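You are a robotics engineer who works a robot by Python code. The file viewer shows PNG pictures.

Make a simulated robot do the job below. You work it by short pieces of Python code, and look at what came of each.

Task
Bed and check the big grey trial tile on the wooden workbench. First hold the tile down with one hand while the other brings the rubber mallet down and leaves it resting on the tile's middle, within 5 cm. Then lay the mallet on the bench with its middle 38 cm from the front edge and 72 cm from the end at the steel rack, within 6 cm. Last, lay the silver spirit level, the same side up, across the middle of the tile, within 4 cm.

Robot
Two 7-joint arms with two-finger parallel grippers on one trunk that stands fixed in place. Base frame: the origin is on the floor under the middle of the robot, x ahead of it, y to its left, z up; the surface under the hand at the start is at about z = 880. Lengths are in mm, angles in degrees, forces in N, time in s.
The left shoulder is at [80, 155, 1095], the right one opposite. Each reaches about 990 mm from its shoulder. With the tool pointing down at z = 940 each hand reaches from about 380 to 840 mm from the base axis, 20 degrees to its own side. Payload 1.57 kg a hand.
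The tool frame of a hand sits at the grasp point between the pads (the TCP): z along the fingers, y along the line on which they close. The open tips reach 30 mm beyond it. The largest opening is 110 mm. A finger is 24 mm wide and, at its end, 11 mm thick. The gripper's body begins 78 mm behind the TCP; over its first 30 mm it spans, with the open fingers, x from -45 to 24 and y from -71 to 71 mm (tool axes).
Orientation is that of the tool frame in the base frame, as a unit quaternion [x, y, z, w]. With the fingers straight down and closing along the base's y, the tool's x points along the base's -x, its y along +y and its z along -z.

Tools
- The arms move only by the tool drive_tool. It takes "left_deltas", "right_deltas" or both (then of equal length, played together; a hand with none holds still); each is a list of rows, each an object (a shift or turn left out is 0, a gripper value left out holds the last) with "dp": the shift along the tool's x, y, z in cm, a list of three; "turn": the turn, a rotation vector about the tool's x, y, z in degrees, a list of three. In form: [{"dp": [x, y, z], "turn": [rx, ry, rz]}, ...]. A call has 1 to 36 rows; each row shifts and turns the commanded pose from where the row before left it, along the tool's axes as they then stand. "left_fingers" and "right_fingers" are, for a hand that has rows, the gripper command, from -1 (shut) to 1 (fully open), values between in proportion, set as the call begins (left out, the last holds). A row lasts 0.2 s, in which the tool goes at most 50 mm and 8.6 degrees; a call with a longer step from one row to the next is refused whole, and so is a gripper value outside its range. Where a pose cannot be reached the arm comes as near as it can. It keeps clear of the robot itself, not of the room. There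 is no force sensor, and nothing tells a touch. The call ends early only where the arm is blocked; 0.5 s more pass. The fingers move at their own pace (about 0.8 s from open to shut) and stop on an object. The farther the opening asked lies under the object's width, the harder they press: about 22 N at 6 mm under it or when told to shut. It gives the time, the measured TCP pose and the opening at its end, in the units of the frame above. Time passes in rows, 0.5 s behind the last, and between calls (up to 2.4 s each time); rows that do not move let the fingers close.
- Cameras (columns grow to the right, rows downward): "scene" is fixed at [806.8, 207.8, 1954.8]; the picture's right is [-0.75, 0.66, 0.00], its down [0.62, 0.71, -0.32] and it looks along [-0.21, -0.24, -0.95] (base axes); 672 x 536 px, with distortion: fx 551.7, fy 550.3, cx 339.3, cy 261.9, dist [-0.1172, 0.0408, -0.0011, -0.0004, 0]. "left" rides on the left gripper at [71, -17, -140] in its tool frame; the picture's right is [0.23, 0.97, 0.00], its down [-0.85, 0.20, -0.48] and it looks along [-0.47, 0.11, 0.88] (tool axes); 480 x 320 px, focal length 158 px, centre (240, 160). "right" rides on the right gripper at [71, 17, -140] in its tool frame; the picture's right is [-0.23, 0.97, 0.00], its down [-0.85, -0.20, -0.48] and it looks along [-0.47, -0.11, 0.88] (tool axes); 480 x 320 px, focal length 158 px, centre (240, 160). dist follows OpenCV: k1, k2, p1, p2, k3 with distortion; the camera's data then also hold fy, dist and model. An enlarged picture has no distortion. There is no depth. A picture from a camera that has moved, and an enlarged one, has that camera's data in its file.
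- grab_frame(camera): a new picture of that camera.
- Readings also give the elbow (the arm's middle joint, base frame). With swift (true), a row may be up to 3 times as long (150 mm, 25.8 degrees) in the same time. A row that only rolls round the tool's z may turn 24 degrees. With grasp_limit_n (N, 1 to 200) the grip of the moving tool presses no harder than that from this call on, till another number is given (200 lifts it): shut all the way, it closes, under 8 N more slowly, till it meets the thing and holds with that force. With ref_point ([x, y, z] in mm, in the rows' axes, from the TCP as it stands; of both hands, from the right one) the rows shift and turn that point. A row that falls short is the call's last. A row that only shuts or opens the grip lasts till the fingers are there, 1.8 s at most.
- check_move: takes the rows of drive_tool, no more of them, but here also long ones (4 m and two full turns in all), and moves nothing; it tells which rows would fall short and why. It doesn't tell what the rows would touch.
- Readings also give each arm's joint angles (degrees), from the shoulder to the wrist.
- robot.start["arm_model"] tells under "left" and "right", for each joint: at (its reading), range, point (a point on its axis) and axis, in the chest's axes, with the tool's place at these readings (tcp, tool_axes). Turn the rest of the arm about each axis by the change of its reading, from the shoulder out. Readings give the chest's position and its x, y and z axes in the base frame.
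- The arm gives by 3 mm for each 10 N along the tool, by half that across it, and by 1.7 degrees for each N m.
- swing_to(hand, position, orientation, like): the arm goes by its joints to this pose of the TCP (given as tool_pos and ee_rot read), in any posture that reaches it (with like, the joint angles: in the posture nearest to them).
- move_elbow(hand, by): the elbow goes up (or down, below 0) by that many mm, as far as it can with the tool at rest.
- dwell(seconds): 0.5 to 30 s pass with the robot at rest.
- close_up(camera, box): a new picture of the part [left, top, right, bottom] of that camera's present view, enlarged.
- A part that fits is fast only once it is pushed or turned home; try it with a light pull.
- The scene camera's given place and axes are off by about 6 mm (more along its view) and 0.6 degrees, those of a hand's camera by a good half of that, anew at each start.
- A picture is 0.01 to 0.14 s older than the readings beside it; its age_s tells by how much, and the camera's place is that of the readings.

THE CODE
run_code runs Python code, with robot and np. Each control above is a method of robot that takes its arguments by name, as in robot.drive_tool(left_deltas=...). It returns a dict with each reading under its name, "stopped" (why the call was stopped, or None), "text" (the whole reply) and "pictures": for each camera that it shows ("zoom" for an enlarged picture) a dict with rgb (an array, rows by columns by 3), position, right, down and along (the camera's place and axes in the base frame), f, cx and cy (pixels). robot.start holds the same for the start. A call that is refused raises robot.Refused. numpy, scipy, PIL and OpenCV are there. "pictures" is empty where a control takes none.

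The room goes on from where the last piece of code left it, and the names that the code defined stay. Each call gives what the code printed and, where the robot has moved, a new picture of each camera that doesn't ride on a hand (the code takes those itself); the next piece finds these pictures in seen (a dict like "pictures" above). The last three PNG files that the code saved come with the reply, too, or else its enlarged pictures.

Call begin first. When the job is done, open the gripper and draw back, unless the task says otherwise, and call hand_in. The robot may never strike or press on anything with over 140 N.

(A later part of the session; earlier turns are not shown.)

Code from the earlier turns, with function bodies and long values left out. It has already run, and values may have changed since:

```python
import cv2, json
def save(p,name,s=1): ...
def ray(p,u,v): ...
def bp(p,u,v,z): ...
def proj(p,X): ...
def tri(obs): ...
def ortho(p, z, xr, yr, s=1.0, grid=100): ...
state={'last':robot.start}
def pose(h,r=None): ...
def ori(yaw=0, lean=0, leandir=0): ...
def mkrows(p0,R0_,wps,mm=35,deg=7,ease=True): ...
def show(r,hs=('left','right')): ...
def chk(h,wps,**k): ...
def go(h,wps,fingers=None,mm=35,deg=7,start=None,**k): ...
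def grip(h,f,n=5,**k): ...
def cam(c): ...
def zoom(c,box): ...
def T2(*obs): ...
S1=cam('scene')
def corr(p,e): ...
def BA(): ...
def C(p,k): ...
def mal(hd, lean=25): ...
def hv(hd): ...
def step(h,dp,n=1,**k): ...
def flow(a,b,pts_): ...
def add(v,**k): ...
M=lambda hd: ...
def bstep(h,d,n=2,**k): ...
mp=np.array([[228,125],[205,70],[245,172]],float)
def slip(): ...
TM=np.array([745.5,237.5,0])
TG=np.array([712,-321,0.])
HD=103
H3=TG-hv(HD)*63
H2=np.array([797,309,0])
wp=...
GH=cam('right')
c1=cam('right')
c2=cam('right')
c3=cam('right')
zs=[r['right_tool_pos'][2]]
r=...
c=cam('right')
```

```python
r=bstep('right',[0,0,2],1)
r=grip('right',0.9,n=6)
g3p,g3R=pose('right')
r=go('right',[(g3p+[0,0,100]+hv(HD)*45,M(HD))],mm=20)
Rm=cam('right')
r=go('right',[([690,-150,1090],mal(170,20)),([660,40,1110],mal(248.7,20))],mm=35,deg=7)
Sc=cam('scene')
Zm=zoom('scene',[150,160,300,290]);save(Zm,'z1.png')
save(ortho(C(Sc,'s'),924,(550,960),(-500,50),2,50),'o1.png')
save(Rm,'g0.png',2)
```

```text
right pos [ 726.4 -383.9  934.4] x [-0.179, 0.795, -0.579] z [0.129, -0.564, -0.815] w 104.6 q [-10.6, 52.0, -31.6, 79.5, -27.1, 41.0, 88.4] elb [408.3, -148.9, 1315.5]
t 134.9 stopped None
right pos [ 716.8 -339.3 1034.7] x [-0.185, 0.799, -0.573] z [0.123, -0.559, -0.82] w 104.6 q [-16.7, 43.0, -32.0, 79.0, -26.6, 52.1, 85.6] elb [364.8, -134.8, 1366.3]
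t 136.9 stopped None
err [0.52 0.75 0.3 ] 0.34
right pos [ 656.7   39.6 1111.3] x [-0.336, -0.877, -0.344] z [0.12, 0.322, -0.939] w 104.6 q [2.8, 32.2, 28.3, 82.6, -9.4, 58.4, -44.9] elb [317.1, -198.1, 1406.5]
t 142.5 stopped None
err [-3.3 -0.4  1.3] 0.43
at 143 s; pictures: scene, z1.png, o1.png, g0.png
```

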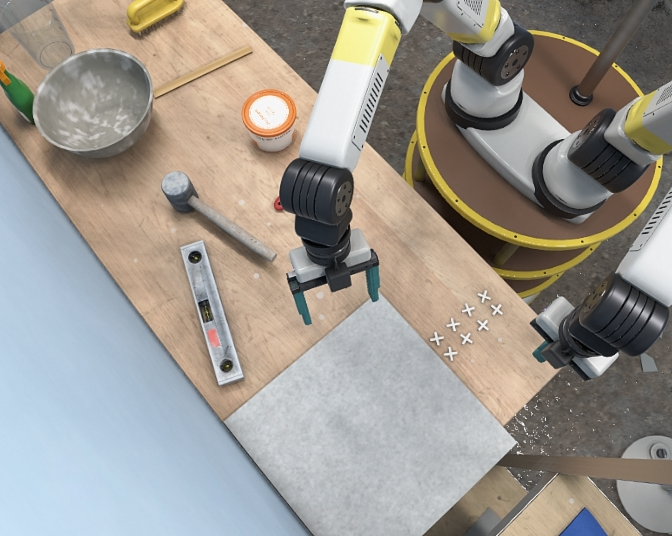

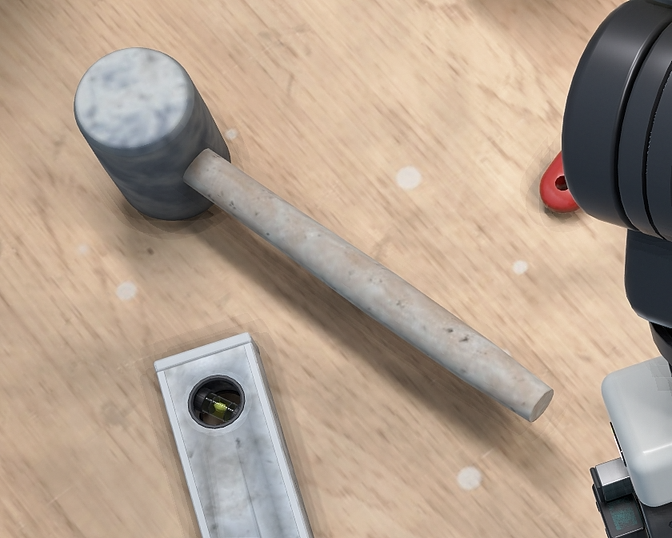

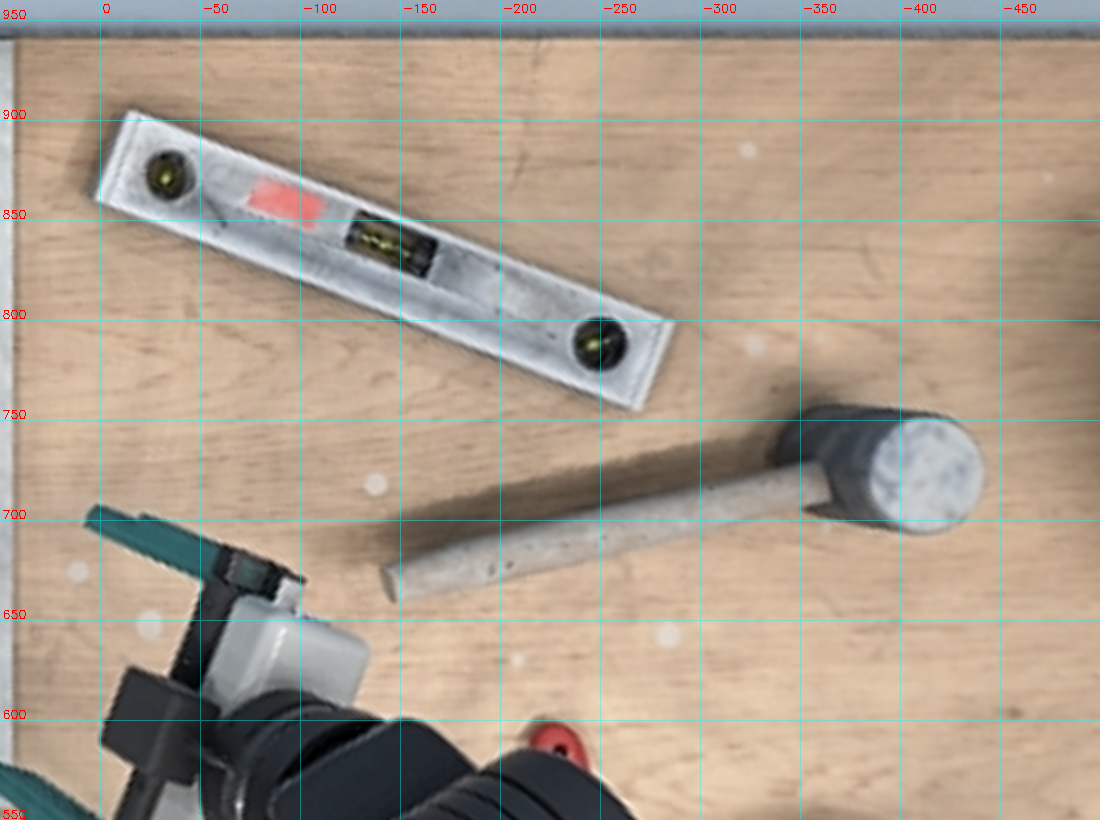

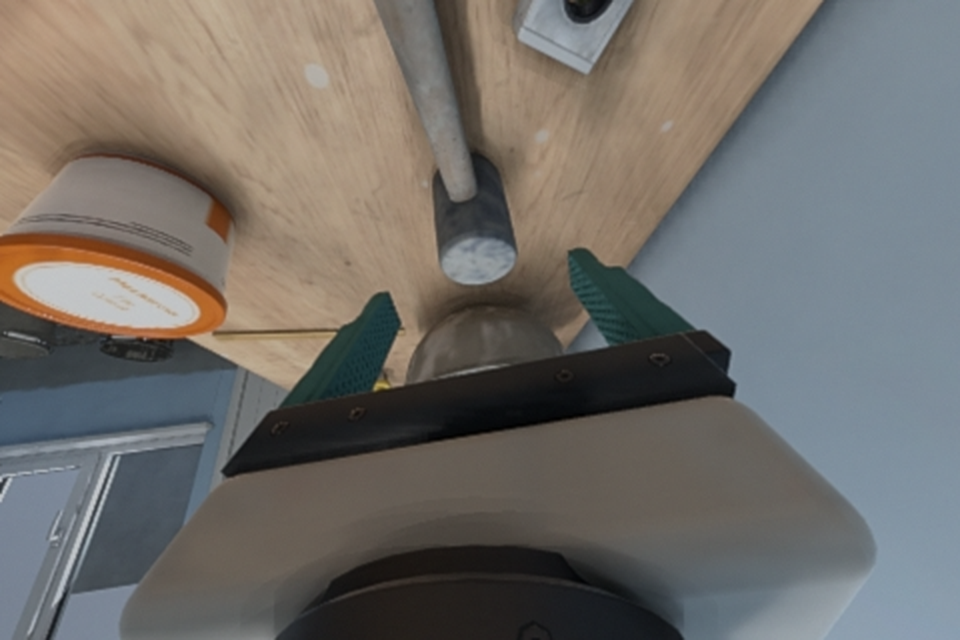

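```python
LA=68.7
LV=lambda az:mal(az+180,25)
LC=np.array([830.2,-149.5,0]);GL=LC-hv(LA)*10.5
PL=TM-hv(90)*10.5
wp=[(GL-hv(LA)*35+[0,0,1000],LV(LA)),(GL+[0,0,916],LV(LA)),(GL+[0,0,950],LV(LA)),([760,40,950],LV(80)),(PL+[0,0,950],LV(90)),(PL+[0,0,922],LV(90)),(PL-hv(90)*40+[0,0,1010],LV(90))]
print(chk('right',wp))
r=go('right',[([790,-190,1060],LV(LA)),(GL-hv(LA)*25+[0,0,975],LV(LA))],fingers=0.5,mm=30)
R9=cam('right');save(R9,'g0.png',2)
save(ortho(C(R9,'r'),901,(720,950),(-320,30),3,50),'o1.png')
```

```text
every row is in reach
right pos [ 819.8 -184.7  974.9] x [-0.328, -0.844, -0.425] z [0.158, 0.394, -0.905] w 82.5 q [17.9, 61.3, 26.3, 44.3, -8.4, 69.1, -73.3] elb [427.3, -275.6, 1236.7]
t 146.3 stopped None
err [ 2.5  -2.12 -0.1 ] 0.29
at 146 s; pictures: scene, g0.png, o1.png
```

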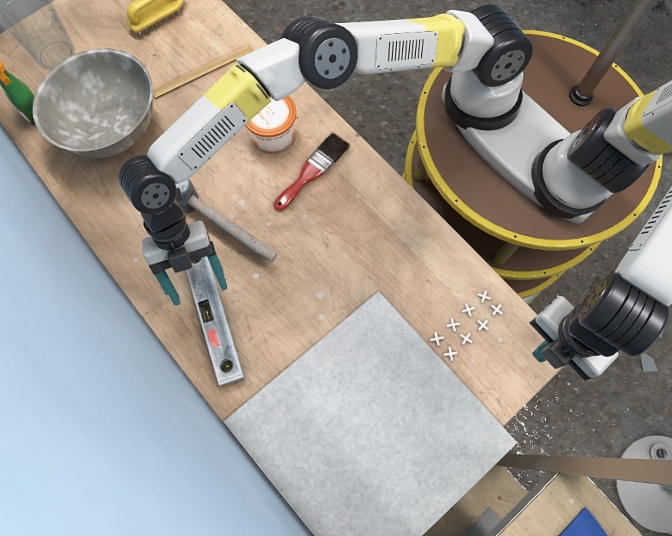

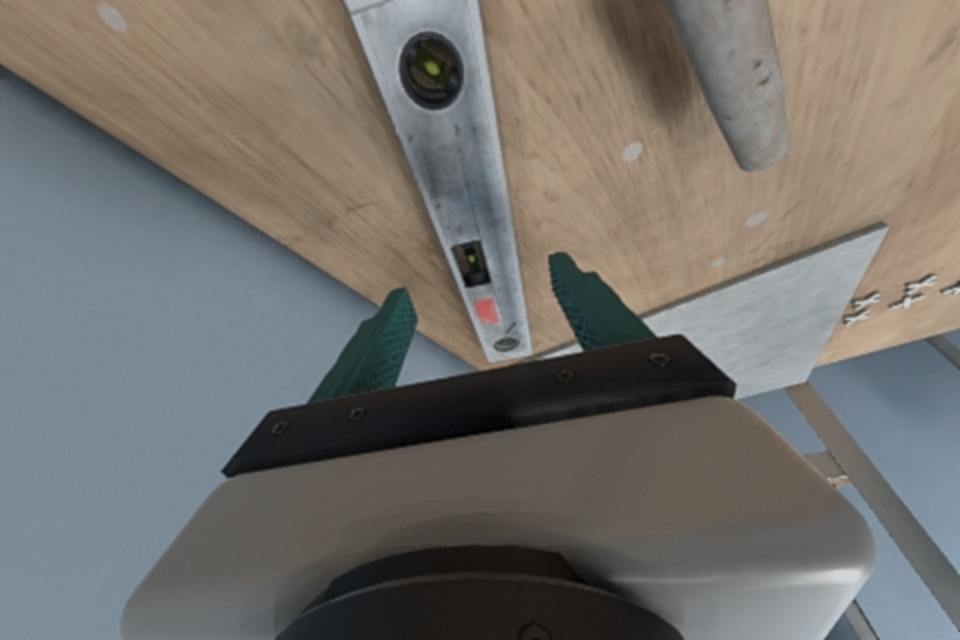

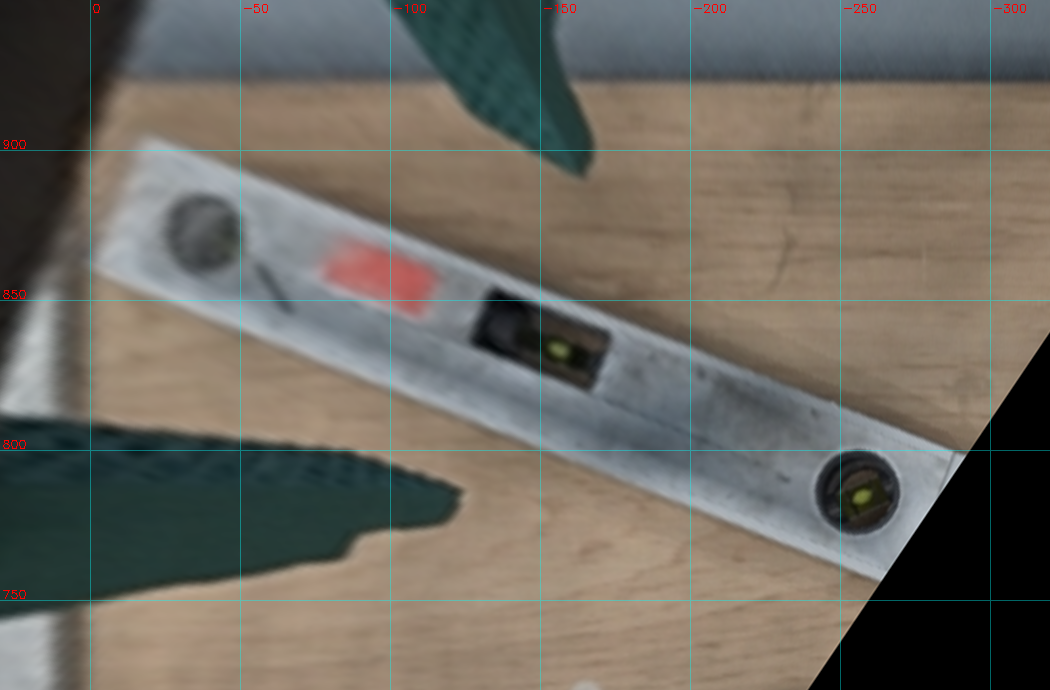

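```python
LC=np.array([829.3,-148,0]);GL=LC-hv(LA)*10.5
r=go('right',[(GL-hv(LA)*5+[0,0,935],LV(LA))],mm=14)
r=go('right',[(GL+[0,0,916.5],LV(LA))],mm=8)
Ra=cam('right')
r=grip('right',-1,n=8)
r=grip('right',-1,n=3)
GH=cam('right');gp,gR=pose('right')
lp=np.array([[218,28],[240,155],[246,178]],float)
for d in [3,3,4,5]:
    r=bstep('right',[0,0,d],right_fingers=-1);c=cam('right')
    print(r['right_tool_pos'],r['right_gripper_width'],r['stopped'],(flow(GH,c,lp)-lp).ravel())
save(np.vstack([np.hstack([Ra['rgb'],GH['rgb']]),np.hstack([c['rgb'],c['rgb']*0])]),'g0.png',1.4)
```

```text
right pos [ 823.4 -161.9  935.1] x [-0.327, -0.846, -0.422] z [0.158, 0.392, -0.907] w 82.5 q [16.9, 63.6, 25.8, 46.8, -8.8, 64.1, -72.7] elb [434.4, -268.2, 1220.3]
t 147.9 stopped None
err [-0.27  0.54  0.1 ] 0.31
right pos [ 825.2 -159.6  917.2] x [-0.329, -0.843, -0.426] z [0.151, 0.398, -0.905] w 82.5 q [16.6, 65.8, 25.7, 45.4, -8.8, 63.8, -73.0] elb [440.9, -262.6, 1208.2]
t 149.1 stopped None
err [-0.29 -1.82  0.7 ] 0.33
right pos [ 825.4 -159.2  917.6] x [-0.33, -0.843, -0.425] z [0.148, 0.399, -0.905] w 49.4 q [16.4, 65.9, 25.6, 45.0, -8.8, 64.2, -72.9] elb [440.0, -263.7, 1209.3]
t 151.5 stopped None
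right pos [ 825.4 -159.2  917.6] x [-0.33, -0.843, -0.425] z [0.148, 0.399, -0.905] w 49.4 q [16.4, 65.9, 25.6, 44.9, -8.8, 64.2, -72.9] elb [440.0, -263.7, 1209.3]
t 152.2 stopped None
[824.2, -157.5, 918.1] 49.4 None [-0.26  0.07 -0.08 -0.16  0.06  0.08]
[825.9, -159.3, 922.0] 49.4 None [-0.1   0.1  -0.03 -0.06  0.    0.02]
[824.8, -158.8, 925.8] 49.4 None [-0.53  0.21 -0.17 -0.28  0.11  0.15]
[823.8, -157.4, 930.3] 49.4 None [-0.21  0.12 -0.07 -0.09  0.03  0.05]
at 155 s; pictures: scene, g0.png
```

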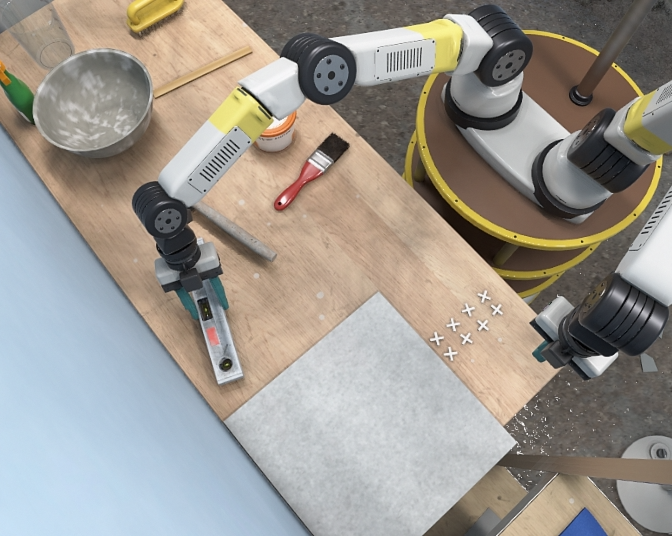

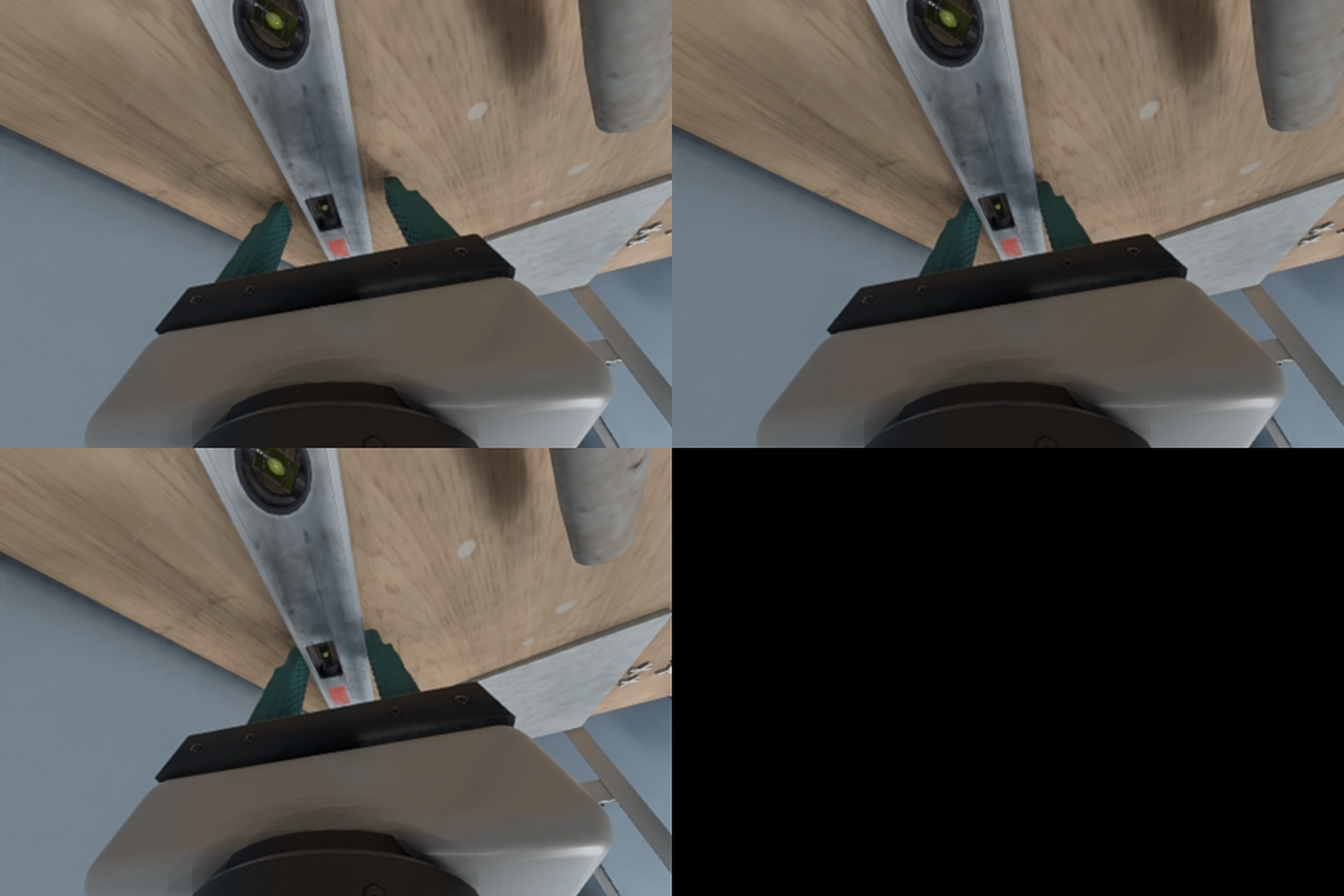

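```python
PL=TM-hv(90)*11.5
r=go('right',[([825,-158,945],LV(LA)),([810,20,945],LV(78))],mm=20,deg=4,fingers=-1);c1=cam('right');print((flow(GH,c1,lp)-lp).ravel())
r=go('right',[(PL+[0,0,945],LV(90))],mm=20,deg=4,fingers=-1);c2=cam('right');print((flow(GH,c2,lp)-lp).ravel())
save(np.hstack([c1['rgb'],c2['rgb']]),'g0.png',1.4)
save(ortho(C(cam('scene'),'s'),929,(500,1000),(-50,500),1.5,50),'o1.png')
```

```text
right pos [811.7  19.2 946.5] x [-0.188, -0.888, -0.419] z [0.087, 0.41, -0.908] w 49.4 q [2.2, 65.8, 25.8, 44.9, -10.0, 64.3, -67.2] elb [452.7, -172.1, 1222.2]
t 158.1 stopped None
err [ 1.7 -0.8  1.5] 0.21
[-0.41  0.07 -0.17 -0.2  -0.08  0.11]
right pos [746.4 227.1 945.3] x [-0.004, -0.905, -0.425] z [0.001, 0.425, -0.905] w 49.4 q [-14.9, 70.6, 26.5, 40.5, -11.3, 64.5, -62.7] elb [442.9, -57.0, 1210.6]
t 161.4 stopped None
err [0.9 1.1 0.3] 0.28
[-0.17 -0.04 -0.03  0.02 -0.31  0.1 ]
at 161 s; pictures: scene, g0.png, o1.png
```

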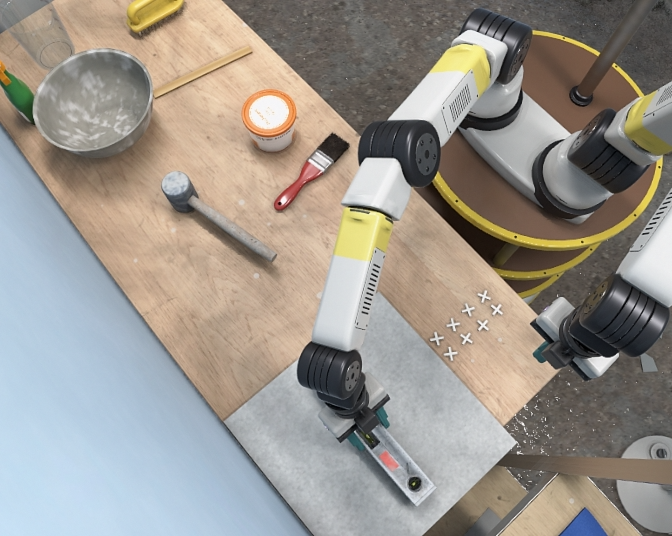

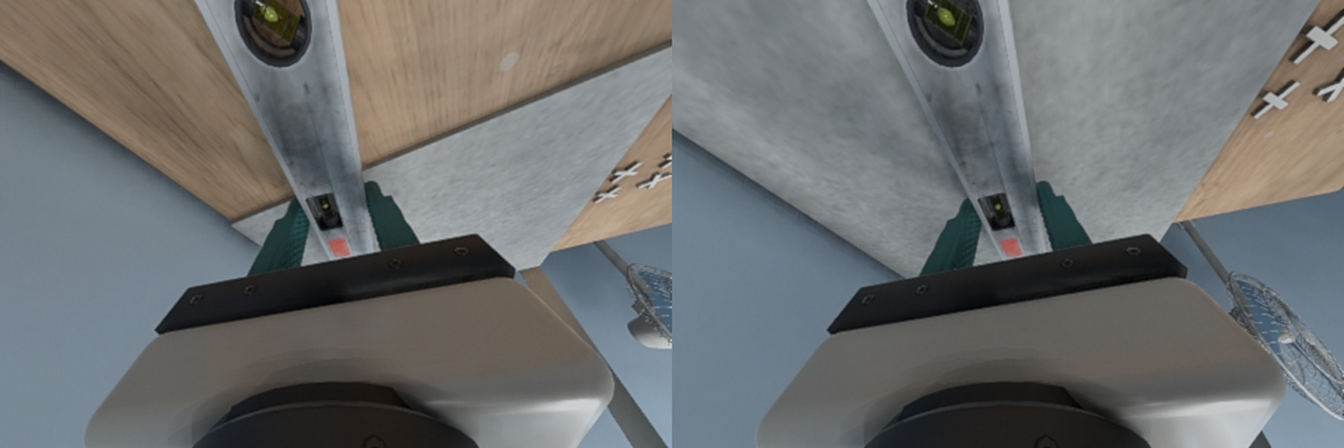

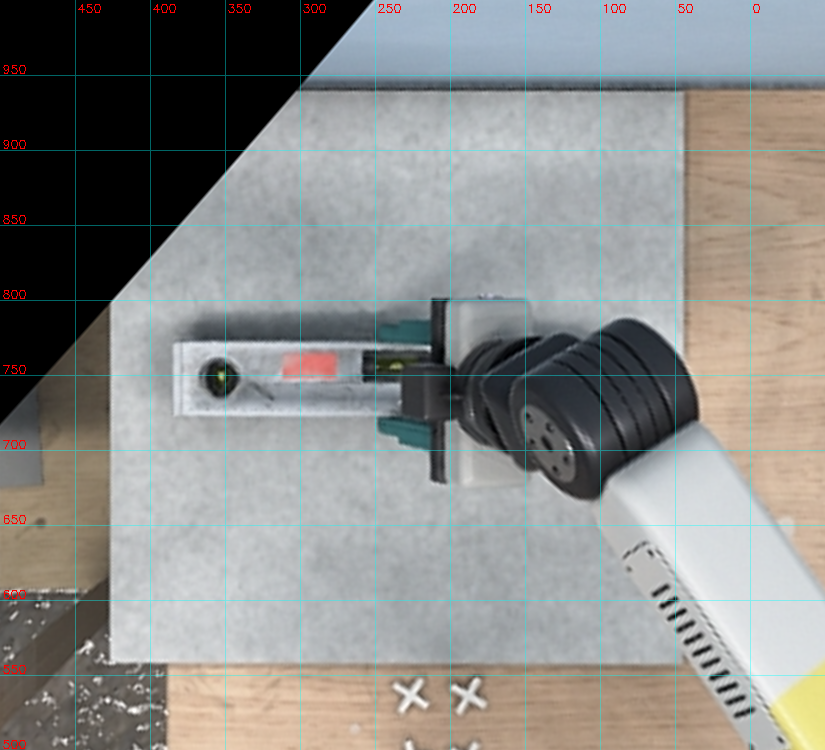

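```python
r=go('right',[(PL+[-1,0,930],LV(90))],mm=8,fingers=-1)
zs=[r['right_tool_pos'][2]]
for i in range(6):
    r=bstep('right',[0,0,-2],1,right_fingers=-1);zs.append(r['right_tool_pos'][2])
    print(r['right_tool_pos'],r['right_gripper_width'],r['stopped'])
    if zs[-2]-zs[-1]<0.25 and zs[-1]<927.5: break
c=cam('right');print((flow(GH,c,lp)-lp).ravel());save(c,'g0.png',1.5)
```

```text
right pos [745.  224.5 929. ] x [-0.004, -0.905, -0.425] z [0.001, 0.425, -0.905] w 49.4 q [-14.2, 70.7, 26.4, 42.9, -11.3, 62.2, -63.0] elb [444.1, -63.5, 1206.7]
t 162.2 stopped None
err [ 0.5 -1.5 -1. ] 0.28
[743.2, 225.5, 927.2] 49.4 None
[744.3, 225.3, 925.7] 49.4 None
[744.3, 223.8, 924.5] 49.4 None
[744.7, 223.9, 924.4] 49.4 None
[-0.46  0.07 -0.13 -0.21 -0.17  0.16]
at 164 s; pictures: scene, g0.png
```

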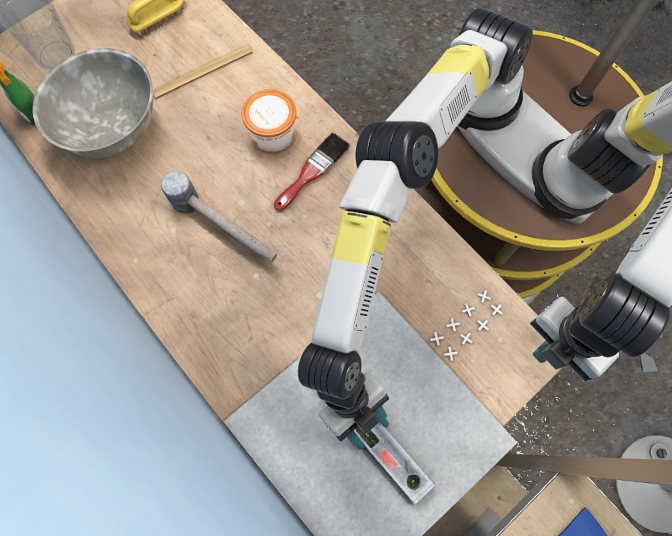

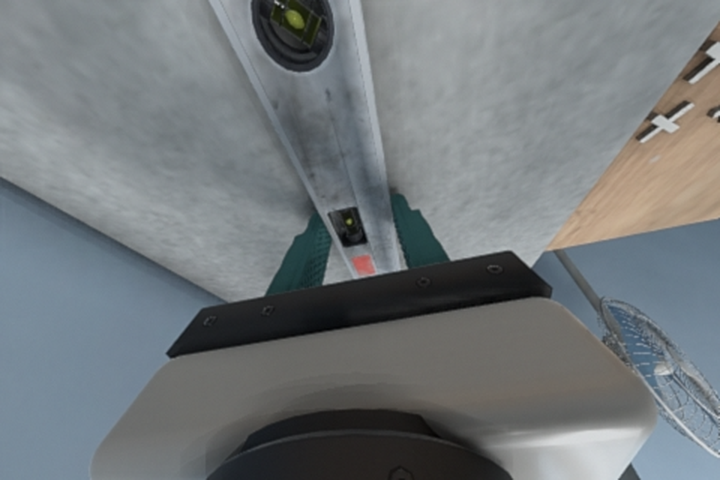

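```python
r=bstep('right',[0,0,2],1)
r=grip('right',0.7,n=6)
p,R=pose('right')
r=go('right',[(p+[0,-40,90],LV(90))],mm=18)
Rf=cam('right')
r=go('right',[([600,-30,1130],mal(235,10)),([500,-170,1180],ori(0))],fingers=1,mm=35)
r=grip('left',1,n=5)
r=robot.dwell(seconds=2);state['last']=r;show(r)
Sf=cam('scene');cs=C(Sf,'s')
save(ortho(cs,909,(500,1000),(-500,500),1.4,50),'o1.png')
d=cv2.absdiff(cv2.GaussianBlur(Sf['rgb'],(3,3),0),cv2.GaussianBlur(S1['rgb'],(3,3),0))
save(np.hstack([Sf['rgb'],np.clip(d.astype(int)*3,0,255).astype(np.uint8)]),'d.png')
Zl=zoom('scene',[290,350,470,520]);save(Zl,'z1.png')
```

```text
right pos [745.  226.5 924.7] x [-0.002, -0.907, -0.421] z [-0.004, 0.421, -0.907] w 94.0 q [-14.6, 71.8, 26.2, 41.3, -11.4, 63.0, -63.2] elb [446.0, -58.6, 1201.3]
t 166.5 stopped None
right pos [ 743.7  184.4 1013.3] x [0.0, -0.905, -0.425] z [0.0, 0.425, -0.905] w 94.0 q [-11.6, 62.9, 27.2, 44.5, -10.1, 68.8, -63.6] elb [432.6, -87.7, 1257.8]
t 168.7 stopped None
err [-1.3 -2.1 -1.4] 0.16
right pos [ 500.1 -170.  1179. ] x [-1.0, -0.002, -0.002] z [0.002, -0.004, -1.0] w 110.0 q [0.9, 5.1, 6.8, 101.3, -10.3, 74.5, 8.5] elb [155.4, -214.4, 1480.5]
t 173.9 stopped None
err [ 0.1  0.  -1. ] 0.28
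left pos [ 468.9  320.7 1127.8] x [-1.0, 0.002, 0.002] z [-0.002, 0.0, -1.0] w 109.7 q [13.5, 3.9, -3.9, 107.0, -9.3, 66.5, -14.0] elb [142.5, 233.4, 1477.3]
t 175.9 stopped None
left pos [ 468.9  320.7 1127.8] x [-1.0, 0.002, 0.002] z [-0.002, 0.0, -1.0] w 109.7 q [13.5, 3.9, -3.9, 107.0, -9.3, 66.5, -14.0] elb [142.5, 233.4, 1477.3]
right pos [ 500.1 -170.  1179.1] x [-1.0, -0.002, -0.002] z [0.002, -0.004, -1.0] w 110.0 q [0.9, 5.1, 6.8, 101.3, -10.3, 74.5, 8.5] elb [155.4, -214.4, 1480.5]
t 177.9 stopped None
at 178 s; pictures: scene, o1.png, d.png, z1.png
```

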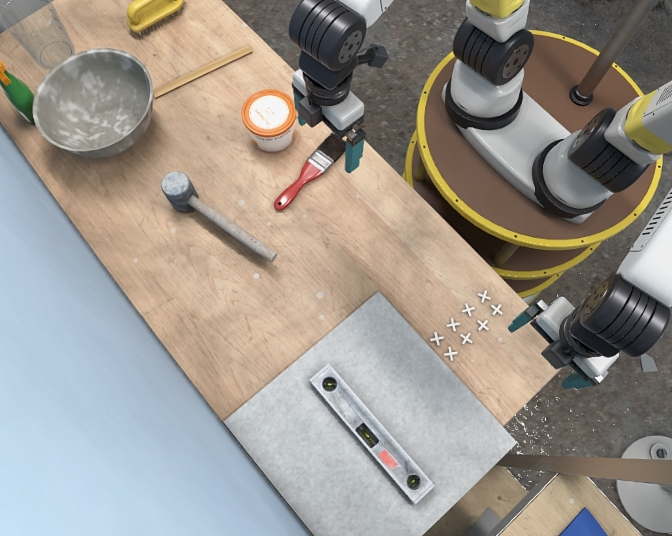

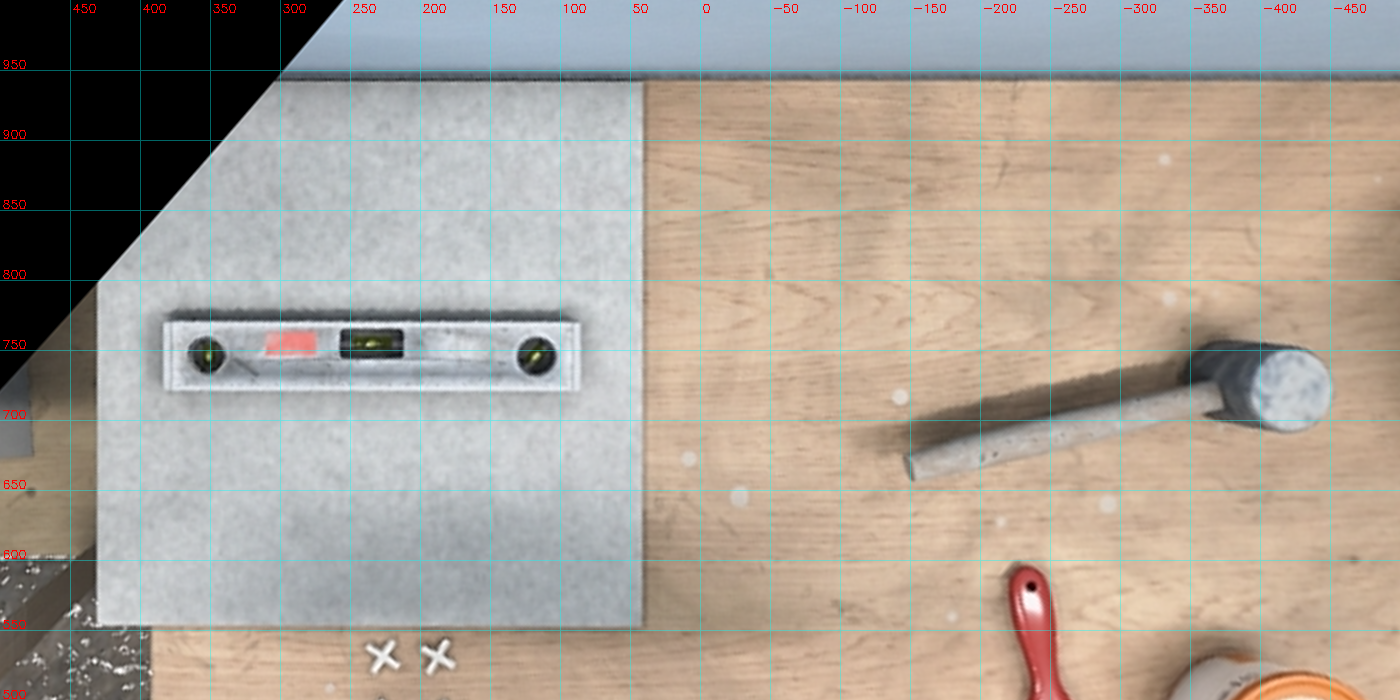

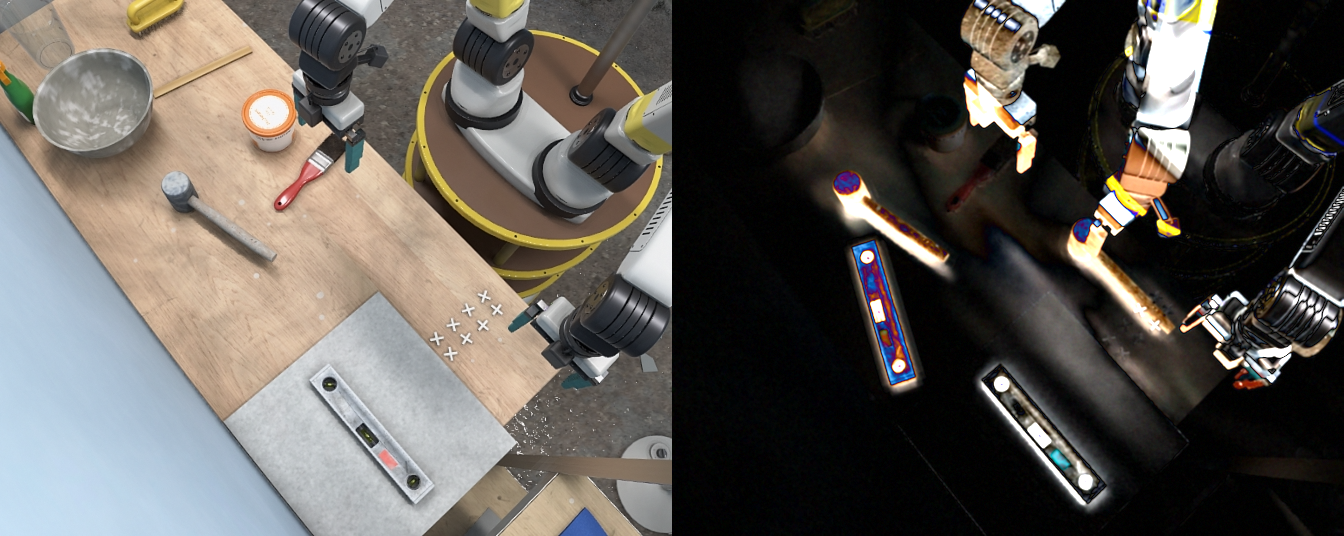

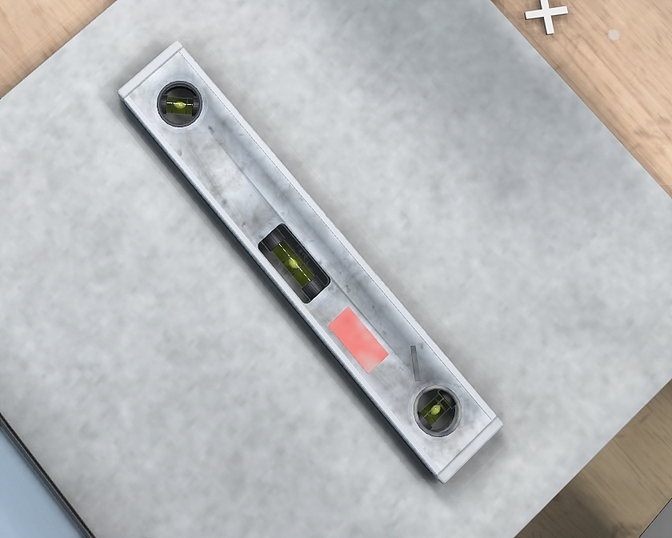

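Request:
hand_in()

```text
Handed in.
```

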